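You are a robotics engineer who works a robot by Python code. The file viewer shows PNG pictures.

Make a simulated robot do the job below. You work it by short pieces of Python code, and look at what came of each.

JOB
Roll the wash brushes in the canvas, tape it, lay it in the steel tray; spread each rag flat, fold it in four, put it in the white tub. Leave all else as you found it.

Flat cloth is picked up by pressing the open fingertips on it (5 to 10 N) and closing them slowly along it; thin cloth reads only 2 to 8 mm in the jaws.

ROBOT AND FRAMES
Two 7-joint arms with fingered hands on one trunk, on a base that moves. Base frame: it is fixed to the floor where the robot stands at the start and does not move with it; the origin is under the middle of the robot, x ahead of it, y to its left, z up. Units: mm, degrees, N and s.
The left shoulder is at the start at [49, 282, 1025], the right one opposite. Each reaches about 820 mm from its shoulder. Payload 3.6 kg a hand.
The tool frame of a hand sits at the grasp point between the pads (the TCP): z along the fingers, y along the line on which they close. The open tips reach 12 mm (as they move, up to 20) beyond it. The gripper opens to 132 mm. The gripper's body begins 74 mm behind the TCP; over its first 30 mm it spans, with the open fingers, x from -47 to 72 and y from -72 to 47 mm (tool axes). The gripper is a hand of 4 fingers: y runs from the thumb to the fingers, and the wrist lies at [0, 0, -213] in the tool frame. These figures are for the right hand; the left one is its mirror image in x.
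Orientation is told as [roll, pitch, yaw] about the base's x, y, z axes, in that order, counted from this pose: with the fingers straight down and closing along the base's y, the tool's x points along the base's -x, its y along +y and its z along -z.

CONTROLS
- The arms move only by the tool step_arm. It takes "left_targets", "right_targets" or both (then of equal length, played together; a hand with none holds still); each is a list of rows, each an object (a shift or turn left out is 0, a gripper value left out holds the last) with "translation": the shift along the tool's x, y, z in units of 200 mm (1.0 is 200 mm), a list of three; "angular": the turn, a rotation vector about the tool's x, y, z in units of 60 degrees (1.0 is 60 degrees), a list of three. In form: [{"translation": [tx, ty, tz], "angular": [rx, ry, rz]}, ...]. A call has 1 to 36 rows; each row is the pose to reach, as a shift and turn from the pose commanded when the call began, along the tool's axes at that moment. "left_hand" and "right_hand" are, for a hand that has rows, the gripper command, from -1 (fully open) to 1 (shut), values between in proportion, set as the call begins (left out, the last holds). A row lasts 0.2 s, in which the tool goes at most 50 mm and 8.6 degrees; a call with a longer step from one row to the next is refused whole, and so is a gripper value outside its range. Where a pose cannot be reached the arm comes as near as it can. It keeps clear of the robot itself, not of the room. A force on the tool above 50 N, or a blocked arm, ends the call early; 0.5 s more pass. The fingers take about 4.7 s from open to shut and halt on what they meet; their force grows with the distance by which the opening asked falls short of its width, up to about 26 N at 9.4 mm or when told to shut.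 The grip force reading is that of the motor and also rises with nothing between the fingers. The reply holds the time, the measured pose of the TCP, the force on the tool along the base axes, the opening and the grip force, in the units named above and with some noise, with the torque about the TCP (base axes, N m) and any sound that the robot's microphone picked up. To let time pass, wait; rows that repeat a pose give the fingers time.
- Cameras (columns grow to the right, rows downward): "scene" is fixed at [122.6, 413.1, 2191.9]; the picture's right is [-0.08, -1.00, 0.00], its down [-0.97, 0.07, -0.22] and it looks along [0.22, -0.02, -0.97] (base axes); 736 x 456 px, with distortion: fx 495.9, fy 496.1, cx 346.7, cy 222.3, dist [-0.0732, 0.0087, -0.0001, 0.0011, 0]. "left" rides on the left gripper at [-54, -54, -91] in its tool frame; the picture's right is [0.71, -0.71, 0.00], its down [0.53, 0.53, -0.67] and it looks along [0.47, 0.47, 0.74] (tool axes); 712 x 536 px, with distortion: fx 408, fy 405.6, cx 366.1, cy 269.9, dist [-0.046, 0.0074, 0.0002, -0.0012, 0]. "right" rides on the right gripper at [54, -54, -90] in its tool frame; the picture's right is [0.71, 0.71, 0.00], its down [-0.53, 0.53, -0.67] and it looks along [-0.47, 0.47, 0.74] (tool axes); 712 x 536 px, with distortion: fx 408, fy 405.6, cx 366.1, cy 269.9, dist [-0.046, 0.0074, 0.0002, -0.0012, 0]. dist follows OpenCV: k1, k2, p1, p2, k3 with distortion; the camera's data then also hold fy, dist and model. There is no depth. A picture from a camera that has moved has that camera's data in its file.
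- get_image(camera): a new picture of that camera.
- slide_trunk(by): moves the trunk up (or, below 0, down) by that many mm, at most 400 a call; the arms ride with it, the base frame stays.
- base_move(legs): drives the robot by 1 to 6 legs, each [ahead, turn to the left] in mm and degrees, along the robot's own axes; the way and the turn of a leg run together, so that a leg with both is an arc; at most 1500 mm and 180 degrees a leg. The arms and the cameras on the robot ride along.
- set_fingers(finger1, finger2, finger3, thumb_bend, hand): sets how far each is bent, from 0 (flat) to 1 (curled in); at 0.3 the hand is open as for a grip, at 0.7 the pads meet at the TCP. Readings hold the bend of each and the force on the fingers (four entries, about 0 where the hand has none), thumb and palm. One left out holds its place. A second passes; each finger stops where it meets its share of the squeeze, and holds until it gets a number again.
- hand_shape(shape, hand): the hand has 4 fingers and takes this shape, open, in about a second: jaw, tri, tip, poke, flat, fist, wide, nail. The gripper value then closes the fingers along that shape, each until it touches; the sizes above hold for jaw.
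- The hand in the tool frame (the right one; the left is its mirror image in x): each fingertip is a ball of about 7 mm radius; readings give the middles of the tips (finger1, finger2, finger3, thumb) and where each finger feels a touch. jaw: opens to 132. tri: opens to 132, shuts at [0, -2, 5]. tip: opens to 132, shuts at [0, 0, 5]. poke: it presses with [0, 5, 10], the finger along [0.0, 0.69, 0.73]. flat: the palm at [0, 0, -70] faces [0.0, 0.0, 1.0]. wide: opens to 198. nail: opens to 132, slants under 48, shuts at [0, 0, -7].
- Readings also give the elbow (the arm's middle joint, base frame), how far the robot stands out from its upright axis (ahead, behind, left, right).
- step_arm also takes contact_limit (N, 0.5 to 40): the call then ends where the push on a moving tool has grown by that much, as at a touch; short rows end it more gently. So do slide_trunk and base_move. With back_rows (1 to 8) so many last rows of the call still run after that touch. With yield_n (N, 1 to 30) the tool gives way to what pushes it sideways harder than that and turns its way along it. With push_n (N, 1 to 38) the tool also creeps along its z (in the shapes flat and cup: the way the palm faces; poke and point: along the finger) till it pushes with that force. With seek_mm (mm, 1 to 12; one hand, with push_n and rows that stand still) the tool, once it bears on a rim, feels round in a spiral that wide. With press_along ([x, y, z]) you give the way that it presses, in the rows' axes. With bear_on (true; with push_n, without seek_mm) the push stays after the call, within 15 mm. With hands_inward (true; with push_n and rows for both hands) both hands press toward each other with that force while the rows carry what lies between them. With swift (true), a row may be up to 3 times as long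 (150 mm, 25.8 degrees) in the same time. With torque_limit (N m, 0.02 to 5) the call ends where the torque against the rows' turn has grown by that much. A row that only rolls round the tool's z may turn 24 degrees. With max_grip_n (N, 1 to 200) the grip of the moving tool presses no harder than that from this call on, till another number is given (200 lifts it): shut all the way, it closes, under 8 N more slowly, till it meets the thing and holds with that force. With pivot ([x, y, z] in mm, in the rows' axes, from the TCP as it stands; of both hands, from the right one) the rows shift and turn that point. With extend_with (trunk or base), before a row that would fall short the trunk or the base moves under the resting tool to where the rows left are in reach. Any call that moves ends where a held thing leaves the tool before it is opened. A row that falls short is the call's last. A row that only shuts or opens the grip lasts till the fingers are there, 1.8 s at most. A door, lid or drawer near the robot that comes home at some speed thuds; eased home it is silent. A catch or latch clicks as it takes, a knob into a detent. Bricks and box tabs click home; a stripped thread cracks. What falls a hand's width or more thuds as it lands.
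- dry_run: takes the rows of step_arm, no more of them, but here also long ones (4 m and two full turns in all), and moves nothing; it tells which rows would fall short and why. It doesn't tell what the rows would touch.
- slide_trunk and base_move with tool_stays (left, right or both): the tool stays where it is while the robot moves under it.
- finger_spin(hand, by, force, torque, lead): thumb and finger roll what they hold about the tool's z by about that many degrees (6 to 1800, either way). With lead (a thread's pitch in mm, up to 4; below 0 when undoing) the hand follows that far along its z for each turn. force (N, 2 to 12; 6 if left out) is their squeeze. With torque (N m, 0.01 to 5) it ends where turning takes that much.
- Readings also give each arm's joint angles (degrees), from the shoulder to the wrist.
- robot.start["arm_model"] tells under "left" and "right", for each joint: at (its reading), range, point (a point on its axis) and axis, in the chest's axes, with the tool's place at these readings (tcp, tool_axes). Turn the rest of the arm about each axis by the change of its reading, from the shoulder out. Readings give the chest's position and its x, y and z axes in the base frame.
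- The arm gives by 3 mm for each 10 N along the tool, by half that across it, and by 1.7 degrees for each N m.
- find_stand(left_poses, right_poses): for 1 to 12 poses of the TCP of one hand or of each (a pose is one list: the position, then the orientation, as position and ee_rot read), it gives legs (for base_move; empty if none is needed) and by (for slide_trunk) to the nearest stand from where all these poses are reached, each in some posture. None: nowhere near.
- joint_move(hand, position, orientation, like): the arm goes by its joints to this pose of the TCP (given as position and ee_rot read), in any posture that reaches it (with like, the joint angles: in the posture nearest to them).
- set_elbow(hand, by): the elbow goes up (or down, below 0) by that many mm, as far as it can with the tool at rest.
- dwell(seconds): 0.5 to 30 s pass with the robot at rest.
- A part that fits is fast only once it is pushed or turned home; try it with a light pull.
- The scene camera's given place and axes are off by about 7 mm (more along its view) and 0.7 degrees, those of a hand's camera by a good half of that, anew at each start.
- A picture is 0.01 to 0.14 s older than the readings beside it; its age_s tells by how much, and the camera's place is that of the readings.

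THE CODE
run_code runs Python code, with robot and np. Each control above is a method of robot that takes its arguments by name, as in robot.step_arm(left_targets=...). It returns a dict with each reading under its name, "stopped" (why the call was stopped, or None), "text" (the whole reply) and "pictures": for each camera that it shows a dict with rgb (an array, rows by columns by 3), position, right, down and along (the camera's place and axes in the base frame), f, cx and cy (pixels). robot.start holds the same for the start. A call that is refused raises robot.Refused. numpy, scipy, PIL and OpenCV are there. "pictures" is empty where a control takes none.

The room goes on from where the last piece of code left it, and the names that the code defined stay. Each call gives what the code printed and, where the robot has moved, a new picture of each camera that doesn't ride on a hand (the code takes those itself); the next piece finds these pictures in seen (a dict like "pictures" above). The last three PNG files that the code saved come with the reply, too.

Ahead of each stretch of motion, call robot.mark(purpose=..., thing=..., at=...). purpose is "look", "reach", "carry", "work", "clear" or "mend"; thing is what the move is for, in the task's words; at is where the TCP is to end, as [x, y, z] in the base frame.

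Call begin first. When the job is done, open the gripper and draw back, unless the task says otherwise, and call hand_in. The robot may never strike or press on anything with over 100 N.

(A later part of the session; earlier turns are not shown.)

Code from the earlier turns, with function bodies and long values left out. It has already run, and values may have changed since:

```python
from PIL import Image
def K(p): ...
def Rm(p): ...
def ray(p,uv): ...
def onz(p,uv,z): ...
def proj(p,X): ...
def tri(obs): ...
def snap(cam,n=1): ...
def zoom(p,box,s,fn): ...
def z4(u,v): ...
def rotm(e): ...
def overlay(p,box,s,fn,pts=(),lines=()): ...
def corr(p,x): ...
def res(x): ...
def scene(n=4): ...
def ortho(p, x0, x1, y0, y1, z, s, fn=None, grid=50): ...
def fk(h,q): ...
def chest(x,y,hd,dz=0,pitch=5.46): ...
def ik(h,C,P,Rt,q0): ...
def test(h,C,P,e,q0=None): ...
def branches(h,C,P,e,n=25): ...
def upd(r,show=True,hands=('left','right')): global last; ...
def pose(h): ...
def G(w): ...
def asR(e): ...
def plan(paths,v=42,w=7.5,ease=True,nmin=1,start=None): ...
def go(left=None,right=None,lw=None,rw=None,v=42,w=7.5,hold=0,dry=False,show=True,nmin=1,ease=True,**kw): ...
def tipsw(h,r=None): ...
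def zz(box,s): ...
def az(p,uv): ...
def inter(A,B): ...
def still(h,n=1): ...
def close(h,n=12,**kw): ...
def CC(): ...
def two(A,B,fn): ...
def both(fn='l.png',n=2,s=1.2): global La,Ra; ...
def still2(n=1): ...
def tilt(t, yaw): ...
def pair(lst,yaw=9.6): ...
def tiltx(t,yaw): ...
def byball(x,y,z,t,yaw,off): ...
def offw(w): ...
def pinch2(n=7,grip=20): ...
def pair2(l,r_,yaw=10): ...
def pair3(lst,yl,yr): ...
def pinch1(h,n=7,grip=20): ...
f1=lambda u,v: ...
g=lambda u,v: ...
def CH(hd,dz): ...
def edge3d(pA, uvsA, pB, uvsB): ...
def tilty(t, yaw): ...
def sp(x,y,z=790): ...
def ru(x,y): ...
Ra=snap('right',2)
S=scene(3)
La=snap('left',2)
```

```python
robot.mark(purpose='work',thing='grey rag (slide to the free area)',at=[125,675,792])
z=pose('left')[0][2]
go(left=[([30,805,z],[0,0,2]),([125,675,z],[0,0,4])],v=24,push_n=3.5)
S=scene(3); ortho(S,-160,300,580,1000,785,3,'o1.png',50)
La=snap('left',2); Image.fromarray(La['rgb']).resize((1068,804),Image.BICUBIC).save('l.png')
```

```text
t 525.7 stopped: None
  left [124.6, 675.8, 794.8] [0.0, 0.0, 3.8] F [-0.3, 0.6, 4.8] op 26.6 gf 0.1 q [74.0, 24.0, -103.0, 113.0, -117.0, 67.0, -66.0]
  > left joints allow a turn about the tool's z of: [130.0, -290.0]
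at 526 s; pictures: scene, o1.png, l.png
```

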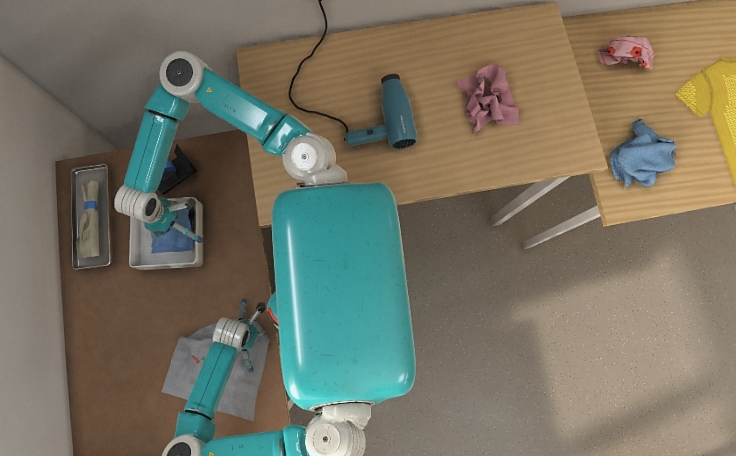

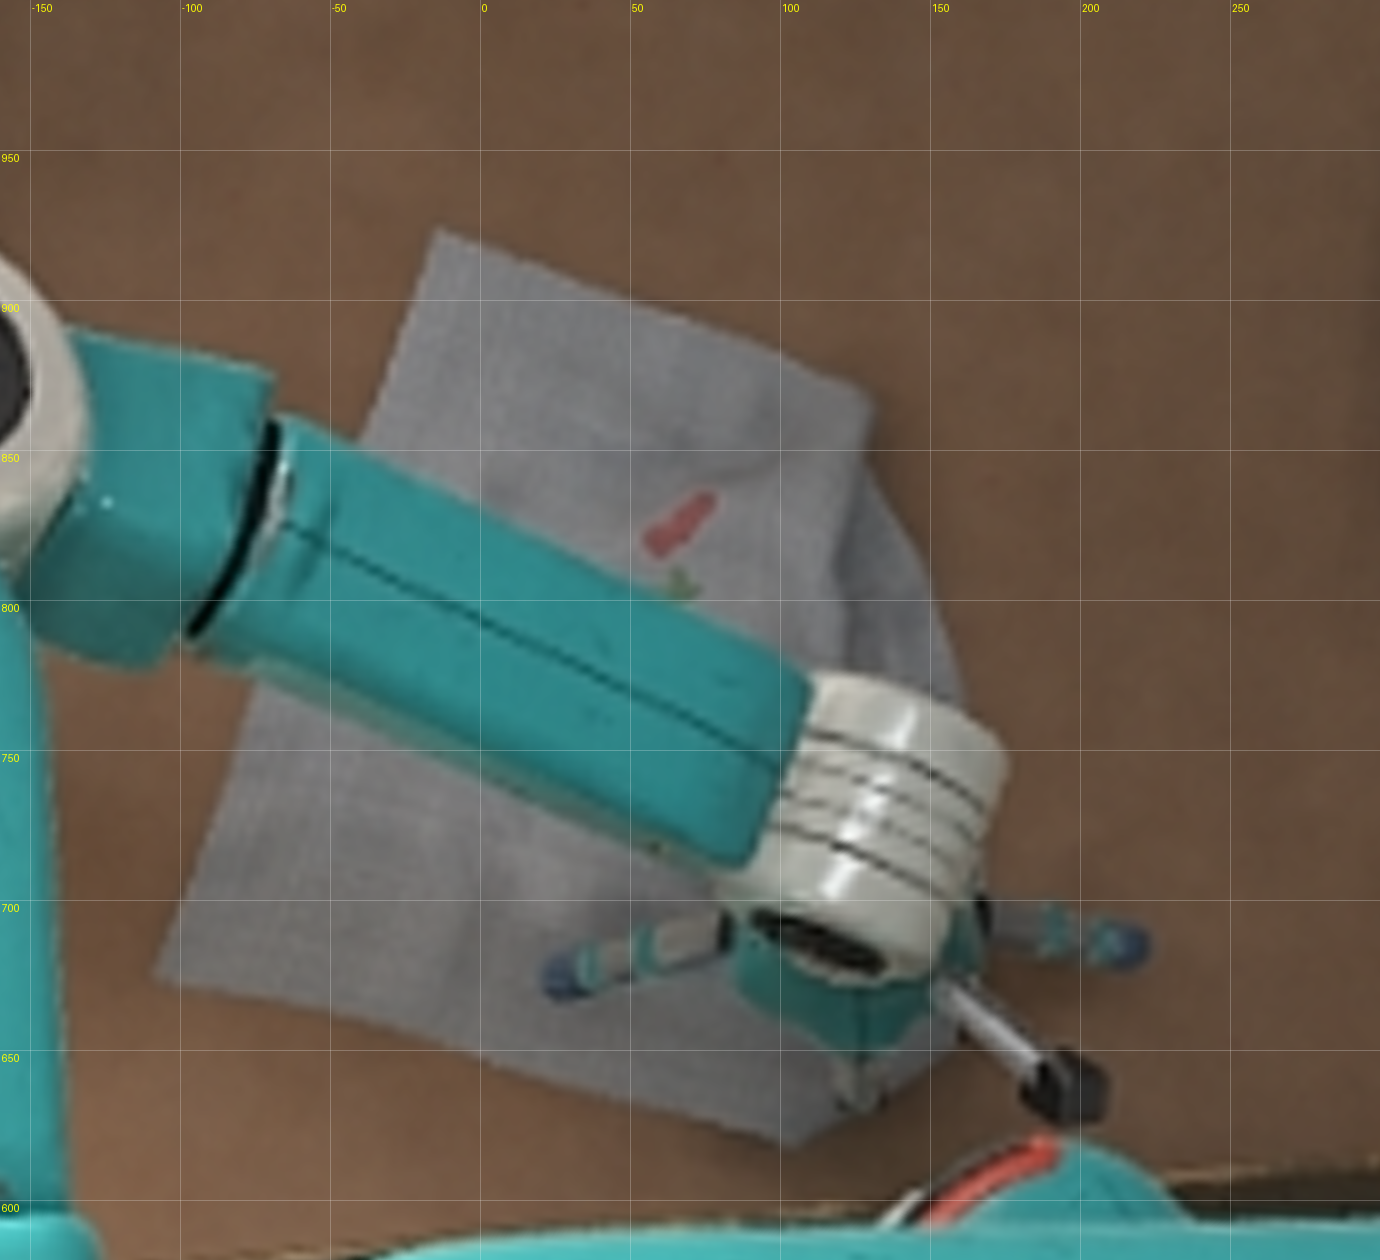

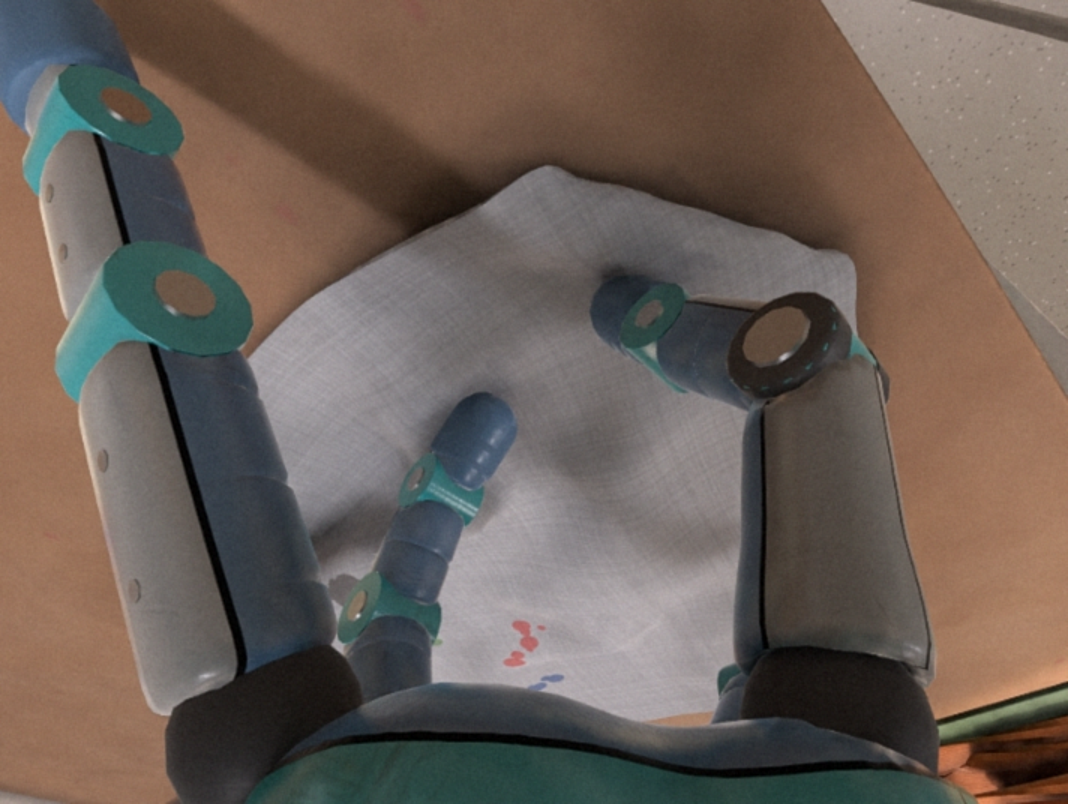

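```python
z=pose('left')[0][2]
go(left=[([185,682,z],[0,0,10])],v=20,push_n=3.5)
robot.mark(purpose='reach',thing='grey rag (far corners)',at=[30,890,850])
go(left=[([185,684,830],[0,0,10]),([90,780,870],[0,0,0]),([10,885,865],[0,0,-8])],right=[([400,835,958],[0,0,45]),([330,830,940],[0,0,20]),([250,830,905],[0,0,-5])],rw=28)
S=scene(3); ortho(S,-160,300,580,1000,785,3,'o1.png',50); both('b.png')
two(ortho(La,-60,140,800,1000,783,4,None,20),ortho(Ra,90,290,740,940,788,4,None,20),'o2.png')
```

```text
t 527.2 stopped: None
  left [184.7, 681.4, 794.9] [0.2, -0.4, 10.0] F [-0.3, -1.2, 2.2] op 26.6 gf 0.0 q [74.0, 15.0, -99.0, 104.0, -114.0, 69.0, -61.0]
  > left joints allow a turn about the tool's z of: [120.0, -280.0]
t 529.9 stopped: None
  left [9.4, 885.4, 864.6] [-0.2, 0.4, -7.7] F [-0.4, -0.3, 0.2] op 26.9 gf 0.1 q [79.0, 42.0, -93.0, 88.0, -92.0, 67.0, -127.0]
  right [249.8, 829.5, 904.7] [-0.5, -0.2, -5.3] F [-0.2, 0.1, 0.1] op 26.9 gf 0.0 q [82.0, 31.0, -86.0, 95.0, 85.0, -76.0, 87.0]
  > left joints allow a turn about the tool's z of: [40.0, -300.0]
  > right joints allow a turn about the tool's z of: [80.0, -250.0]
at 530 s; pictures: scene, o1.png, b.png, o2.png
```

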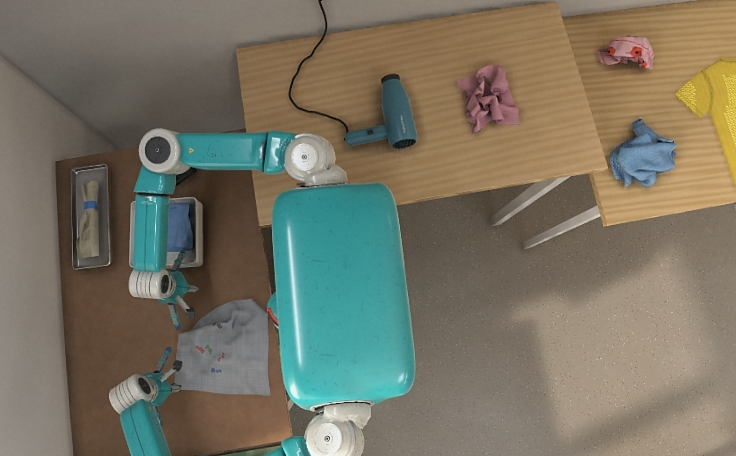

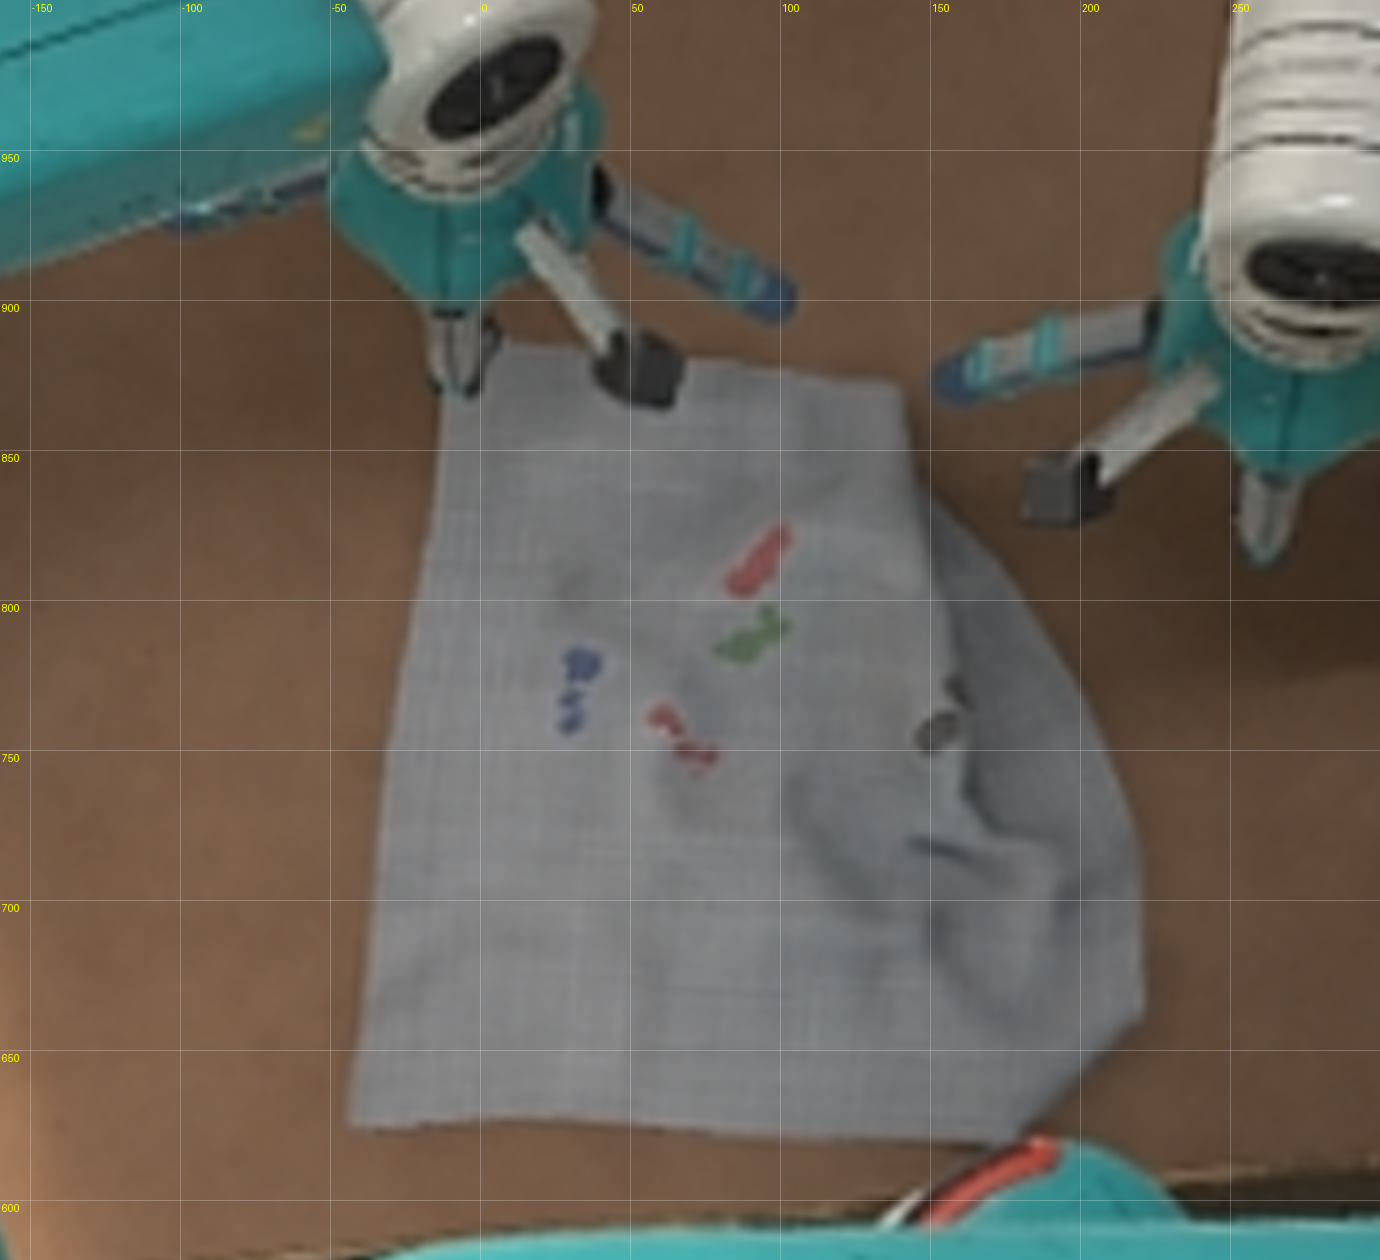

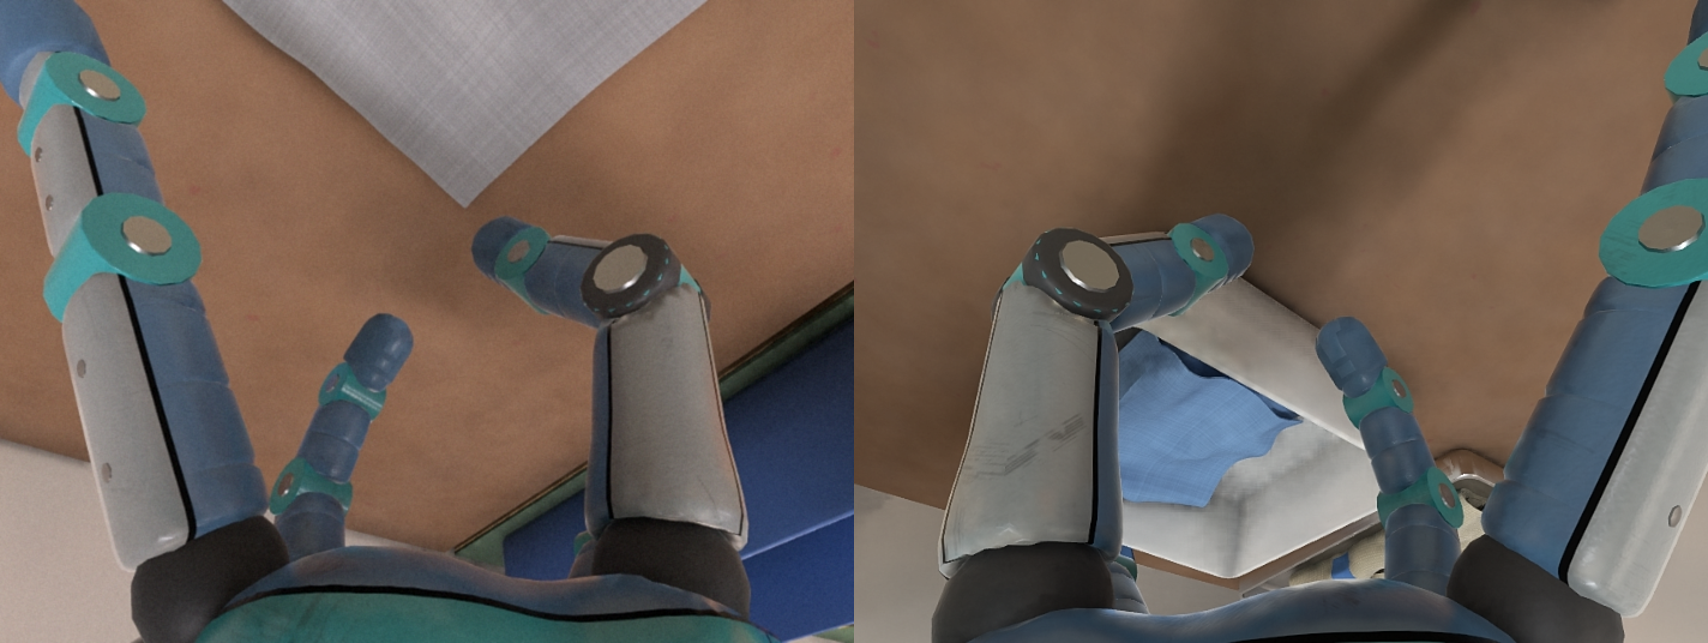

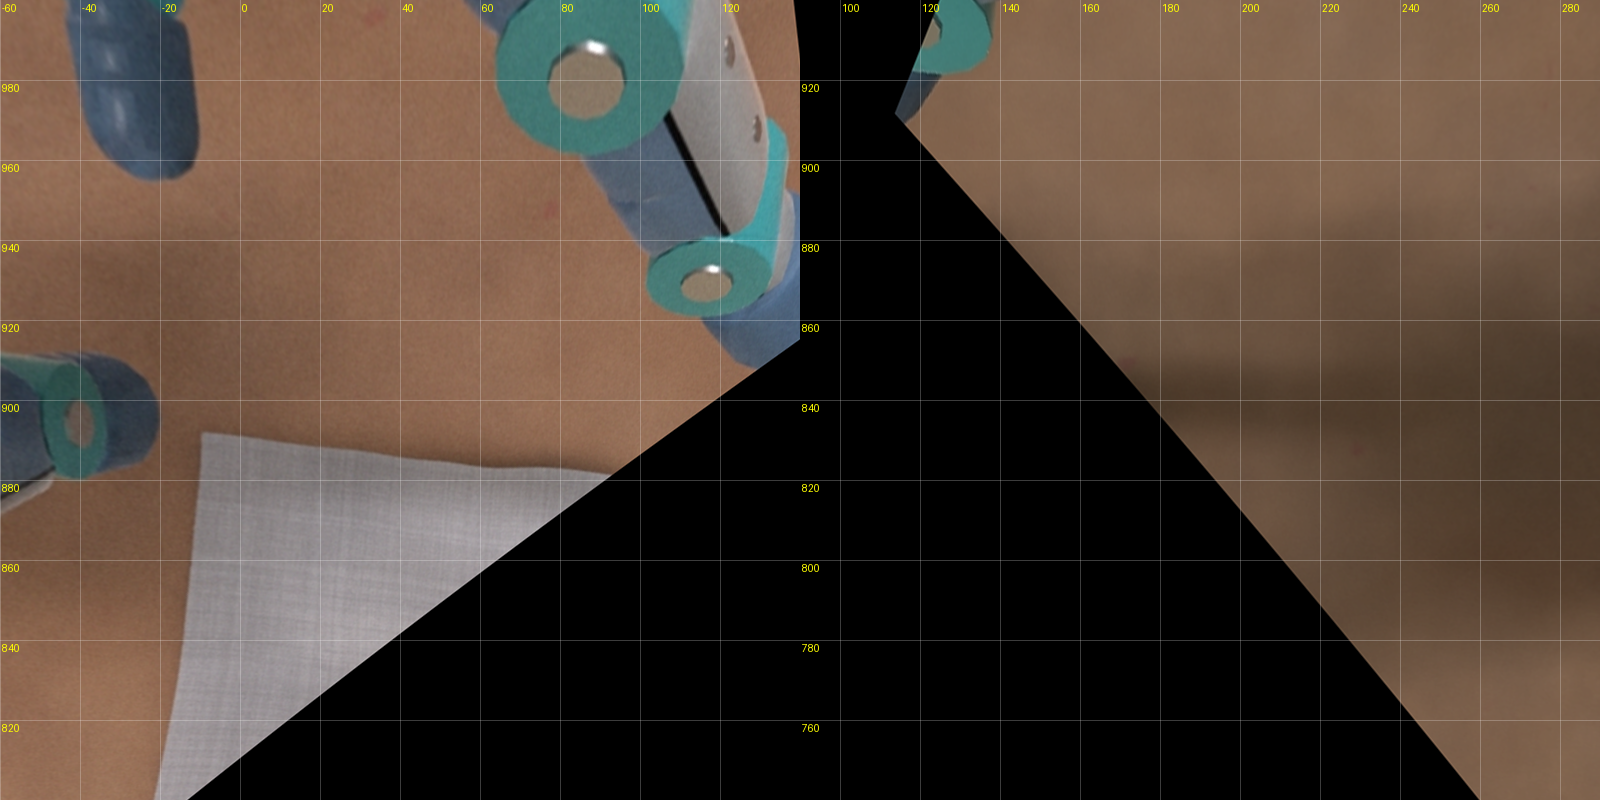

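```python
robot.mark(purpose='reach',thing='grey rag (pull out the fold)',at=[173,803,799])
go(left=[([5,862,835],[0,0,-7]),([4,860,812],[0,0,-7]),([4,860,795],[0,0,-7])],right=[([185,803,850],[0,0,30]),([174,802,820],[0,0,35]),([174,802,799],[0,0,35])],v=28)
upd(robot.step_arm(**still2(4),push_n=3.5))
both('b.png')
```

```text
t 532.0 stopped: None
  left [4.7, 859.5, 794.6] [0.2, -0.2, -7.2] F [0.1, -0.4, 0.3] op 26.9 gf 0.1 q [73.0, 40.0, -96.0, 88.0, -99.0, 60.0, -123.0]
  right [173.9, 802.3, 799.5] [0.4, -0.1, 35.0] F [-0.2, 0.2, -0.2] op 26.9 gf 0.0 q [77.0, 13.0, -94.0, 79.0, 78.0, -67.0, 51.0]
  > left joints allow a turn about the tool's z of: [50.0, -300.0]
  > right joints allow a turn about the tool's z of: [150.0, -220.0]
t 532.9 stopped: None
  left [4.5, 859.6, 792.2] [0.2, -0.2, -7.2] F [-0.3, -1.3, 5.2] op 26.9 gf 0.0 q [72.0, 40.0, -96.0, 87.0, -100.0, 60.0, -123.0]
  right [173.8, 802.6, 797.4] [0.5, -0.1, 35.0] F [-0.4, 0.2, 4.3] op 27.3 gf 0.1 q [76.0, 12.0, -94.0, 78.0, 78.0, -67.0, 50.0]
  > left joints allow a turn about the tool's z of: [50.0, -330.0]
  > right joints allow a turn about the tool's z of: [150.0, -220.0]
at 533 s; pictures: scene, b.png
```

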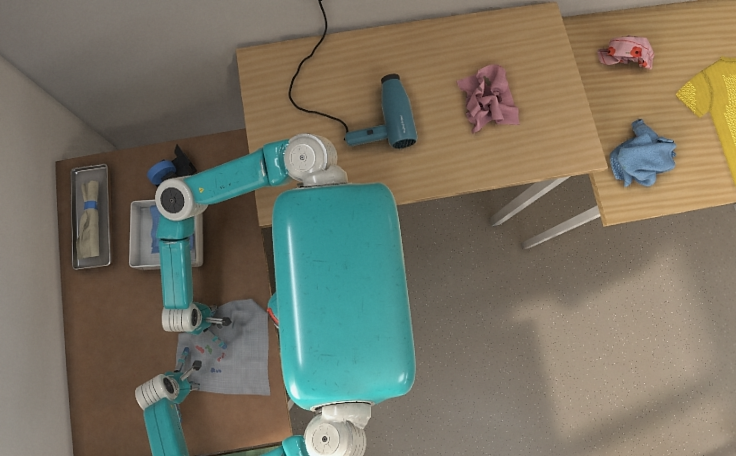

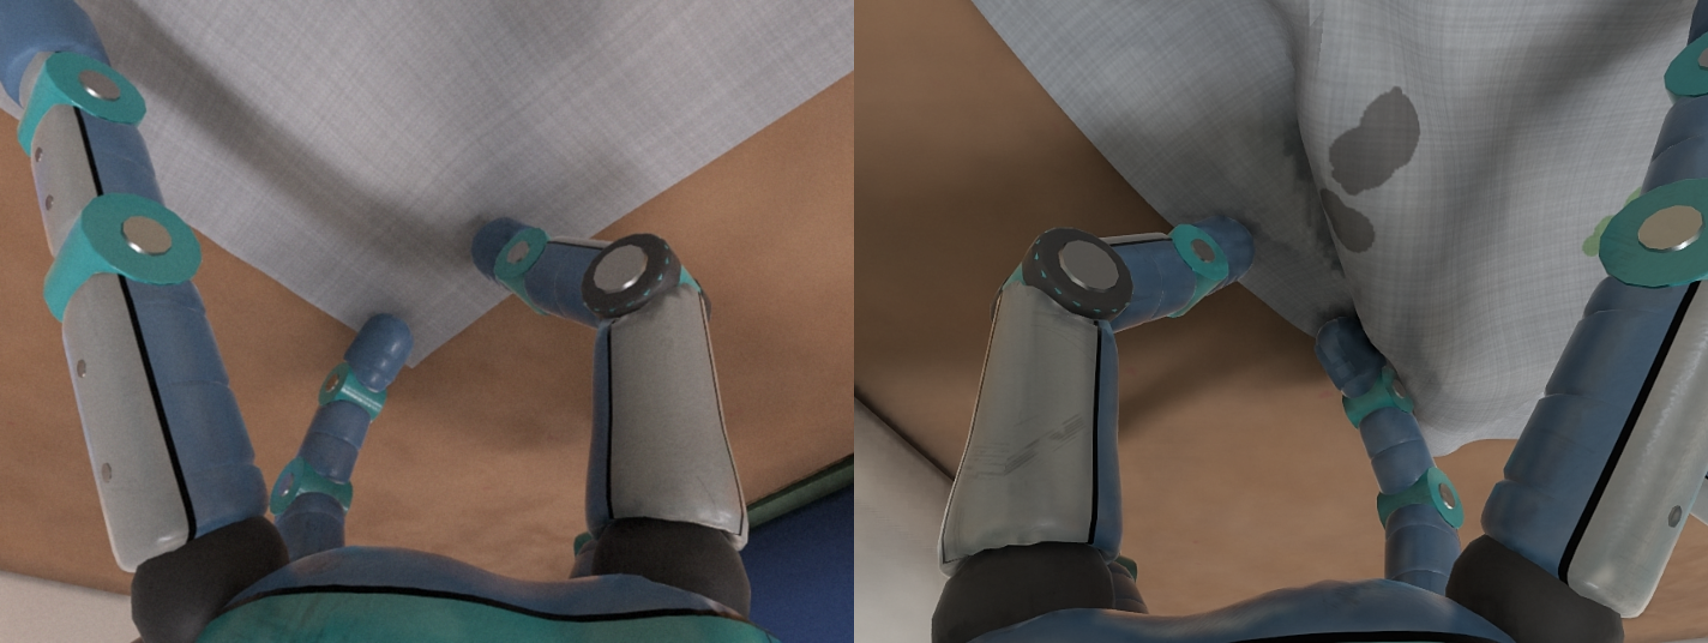

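```python
robot.mark(purpose='work',thing='grey rag (spread flat)',at=[201,799,797])
zl=pose('left')[0][2]; zr=pose('right')[0][2]
go(left=[([-30,865,zl],[0,0,-7])],right=[([201,799,zr],[0,0,-7])],v=10,w=5,push_n=3.5)
S=scene(3); ortho(S,-160,300,580,1000,785,3,'o1.png',50); both('b.png')
```

```text
t 535.6 stopped: None
  left [-29.1, 864.4, 792.4] [-0.2, -0.3, -6.8] F [0.3, -1.7, 6.8] op 24.8 gf 0.1 q [72.0, 44.0, -96.0, 87.0, -98.0, 59.0, -128.0]
  right [201.2, 798.6, 798.0] [0.1, 0.1, -6.5] F [-1.0, 0.4, 3.4] op 28.3 gf 0.0 q [72.0, 17.0, -90.0, 84.0, 73.0, -70.0, 92.0]
  > left joints allow a turn about the tool's z of: [40.0, -340.0]
  > right joints allow a turn about the tool's z of: [110.0, -260.0]
at 536 s; pictures: scene, o1.png, b.png
```

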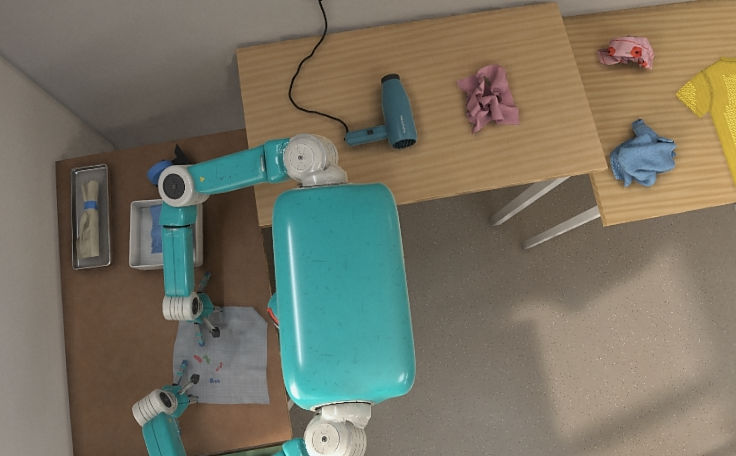

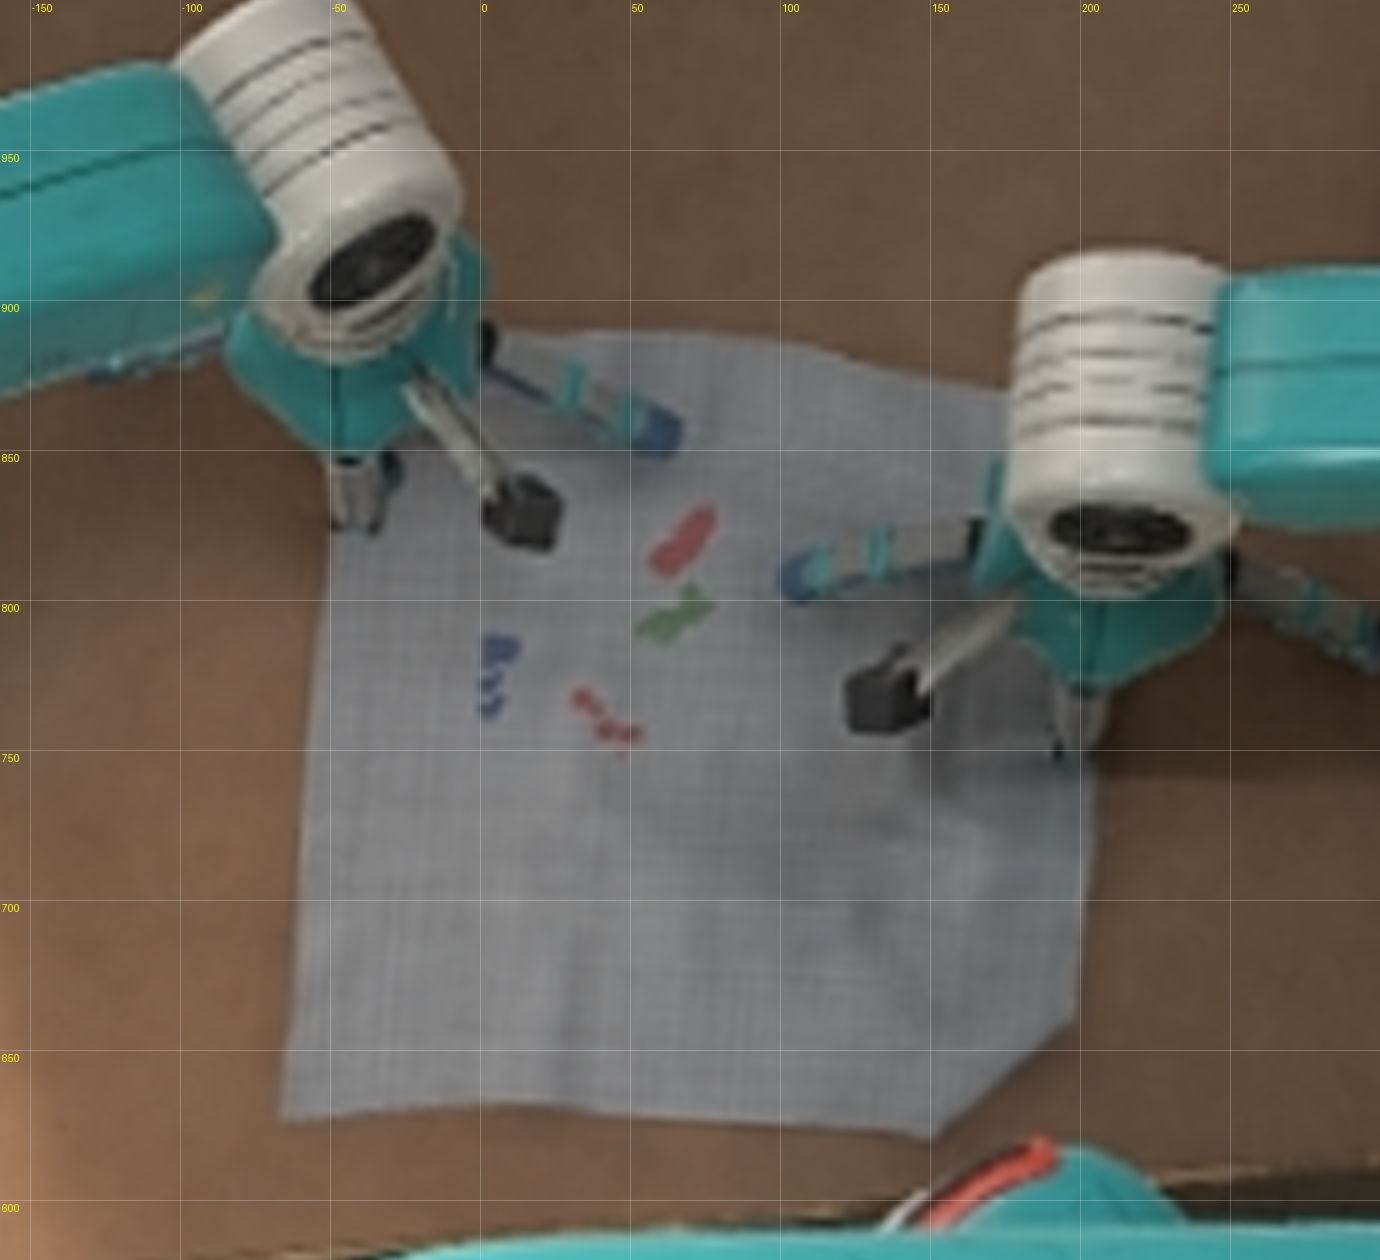

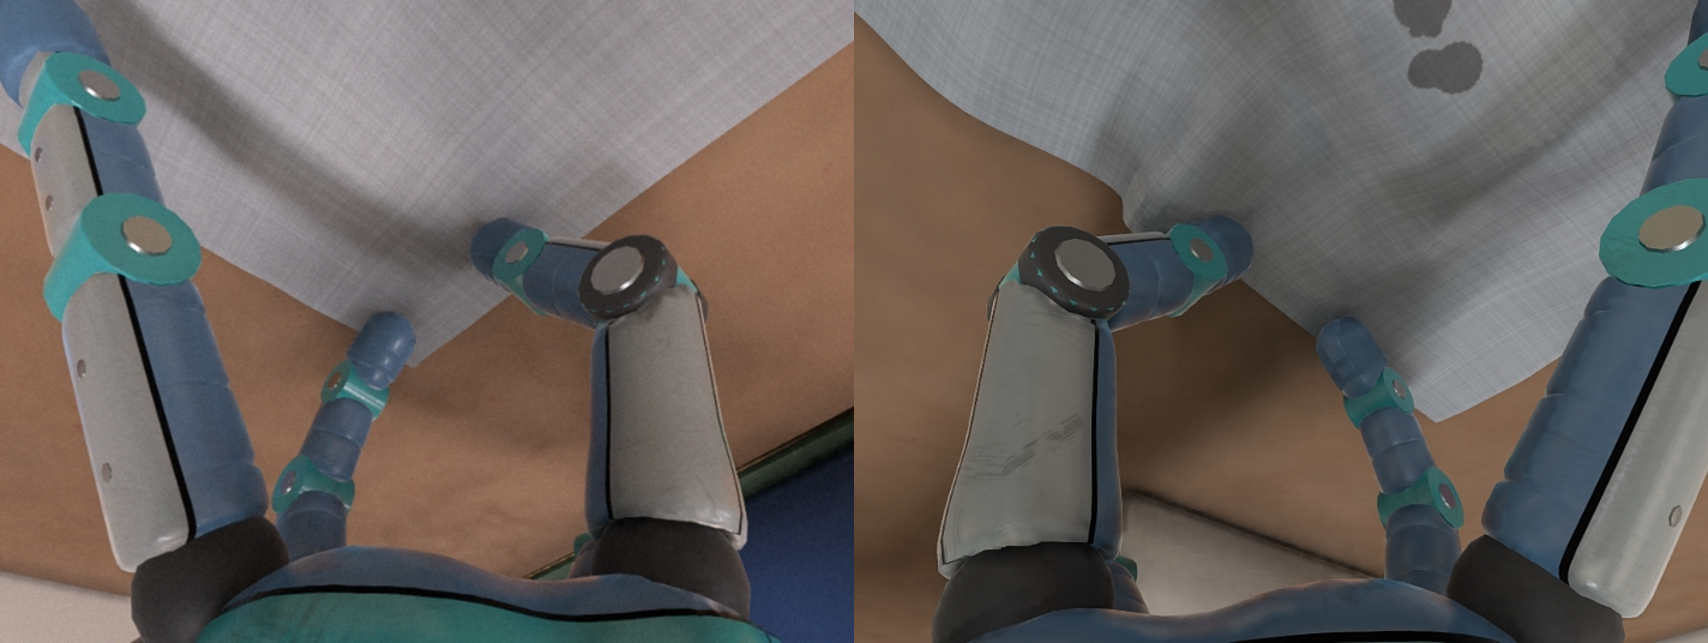

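```python
zl=pose('left')[0][2]; zr=pose('right')[0][2]
go(left=[([-57,935,zl],[0,0,-5])],right=[([173,880,zr],[0,0,-5])],v=14,push_n=3.5)
S=scene(3); ortho(S,-160,300,580,1000,785,3,'o1.png',50); both('b.png')
```

```text
t 537.7 stopped: None
  left [-57.6, 934.7, 791.7] [0.2, 0.2, -5.4] F [0.1, -1.4, 3.0] op 26.2 gf 0.0 q [71.0, 38.0, -93.0, 66.0, -90.0, 61.0, -144.0]
  right [174.0, 880.2, 798.2] [-0.1, 0.0, -5.5] F [-0.1, -0.9, 4.0] op 26.9 gf 0.0 q [74.0, 6.0, -86.0, 54.0, 80.0, -71.0, 70.0]
  > left joints allow a turn about the tool's z of: [20.0, -310.0]
  > right joints allow a turn about the tool's z of: [100.0, -240.0]
at 538 s; pictures: scene, o1.png, b.png
```

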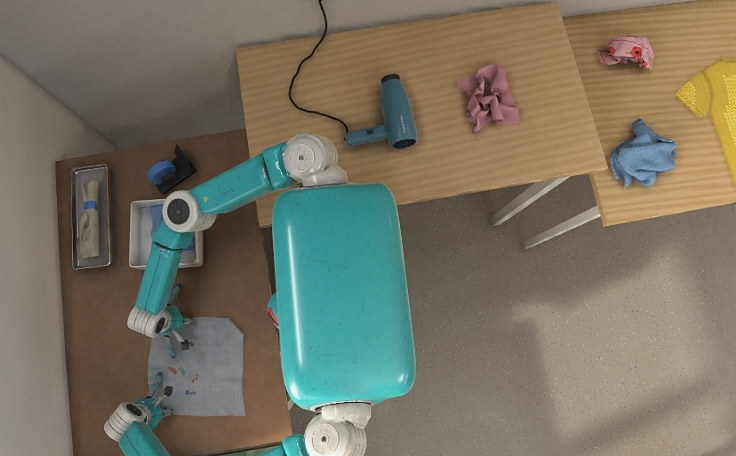

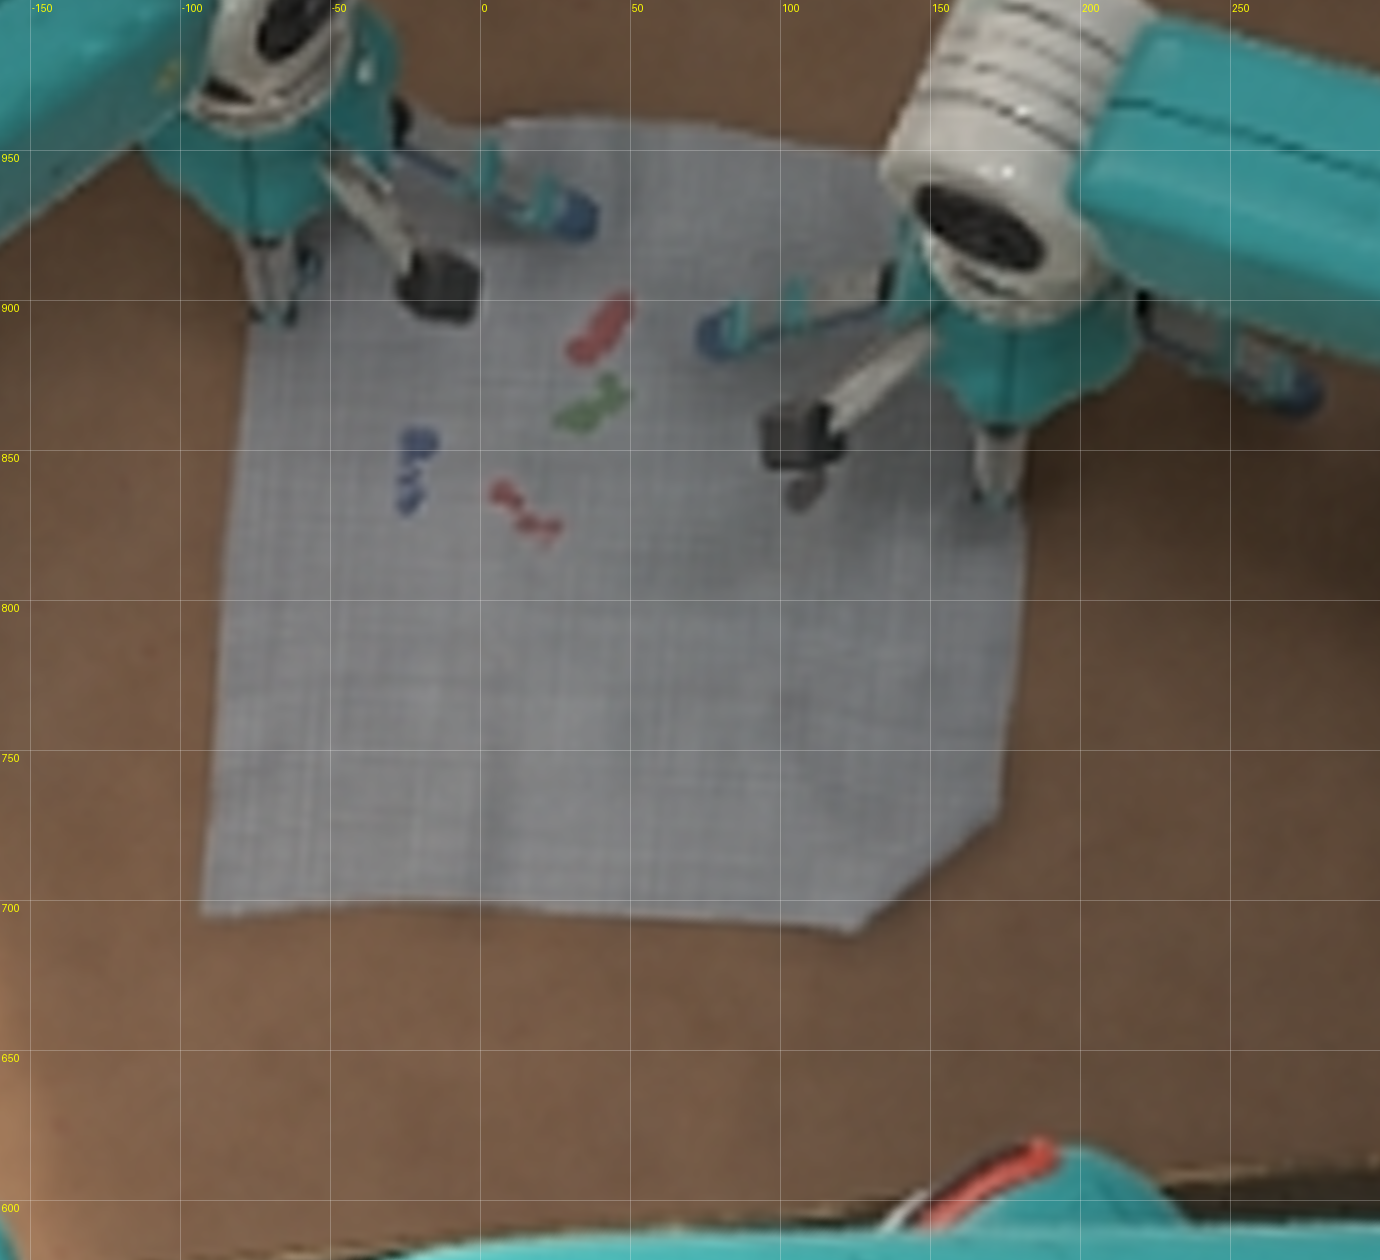

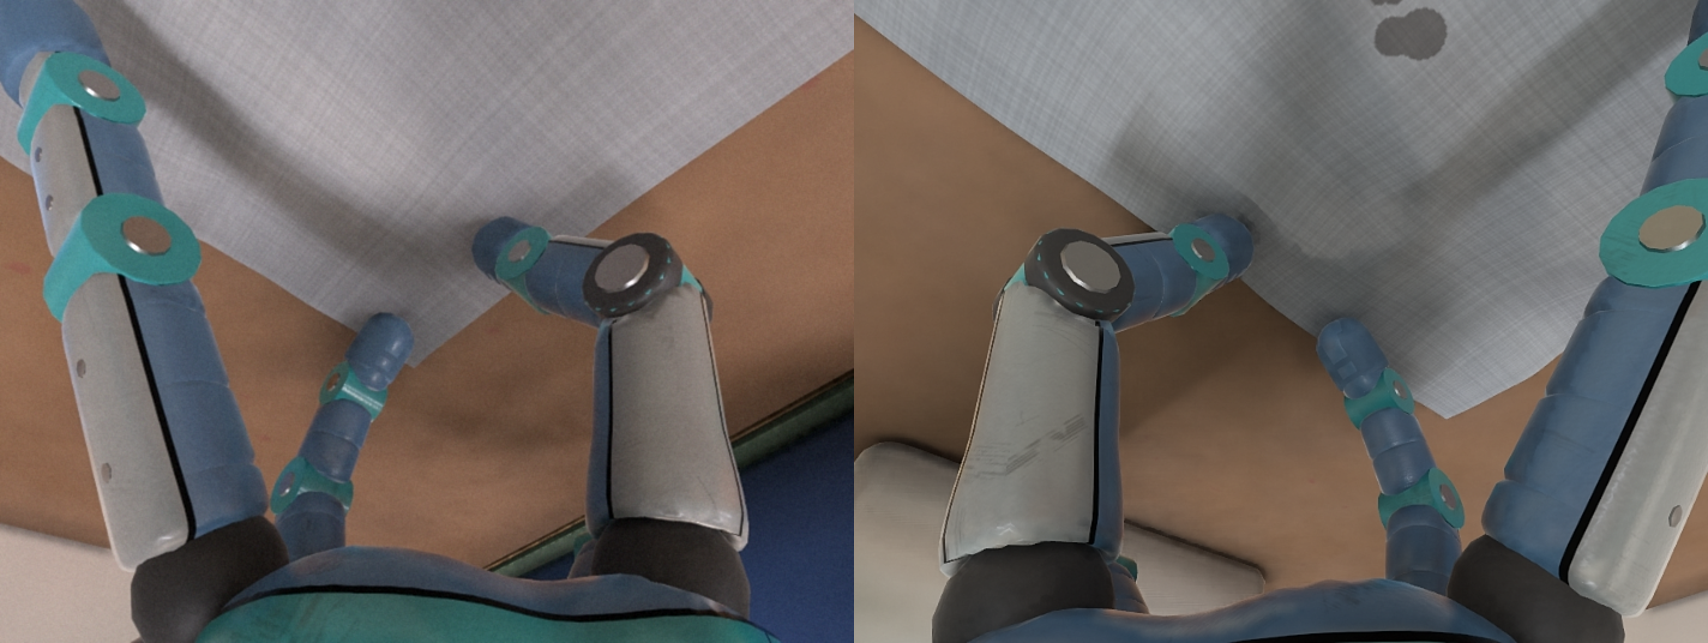

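```python
print('far-left',onz(La,(414/1.2,367/1.2),781),'far-right',onz(Ra,((1448-854)/1.2,418/1.2),785))
robot.mark(purpose='reach',thing='grey rag (middles of side edges)',at=[165,800,860])
PL,_=pose('left');PR,_=pose('right')
go(left=[(PL+[0,0,30],None),([-80,830,870],[0,0,-5])],right=[(PR+[0,0,30],None),([175,745,865],[0,0,-3])],v=32)
S=scene(3); ortho(S,-160,300,620,1040,782,3,'o1.png',50)
Ra=snap('right',3); Image.fromarray(Ra['rgb']).crop((60,0,560,300)).resize((1500,900),Image.BICUBIC).save('r.png')
```

```text
far-left [-72.2 964.  781. ] far-right [186.1 959.5 785. ]
t 539.7 stopped: None
  left [-80.0, 830.6, 868.9] [0.0, 0.2, -5.0] F [0.0, 0.1, 0.1] op 26.9 gf 0.1 q [76.0, 60.0, -94.0, 105.0, -97.0, 64.0, -124.0]
  right [175.3, 746.0, 864.0] [-0.1, 0.0, -3.0] F [-0.2, 0.2, 0.0] op 28.3 gf 0.1 q [77.0, 17.0, -87.0, 98.0, 75.0, -78.0, 101.0]
  > left joints allow a turn about the tool's z of: [50.0, -300.0]
  > right joints allow a turn about the tool's z of: [90.0, -270.0]
at 540 s; pictures: scene, o1.png, r.png
```

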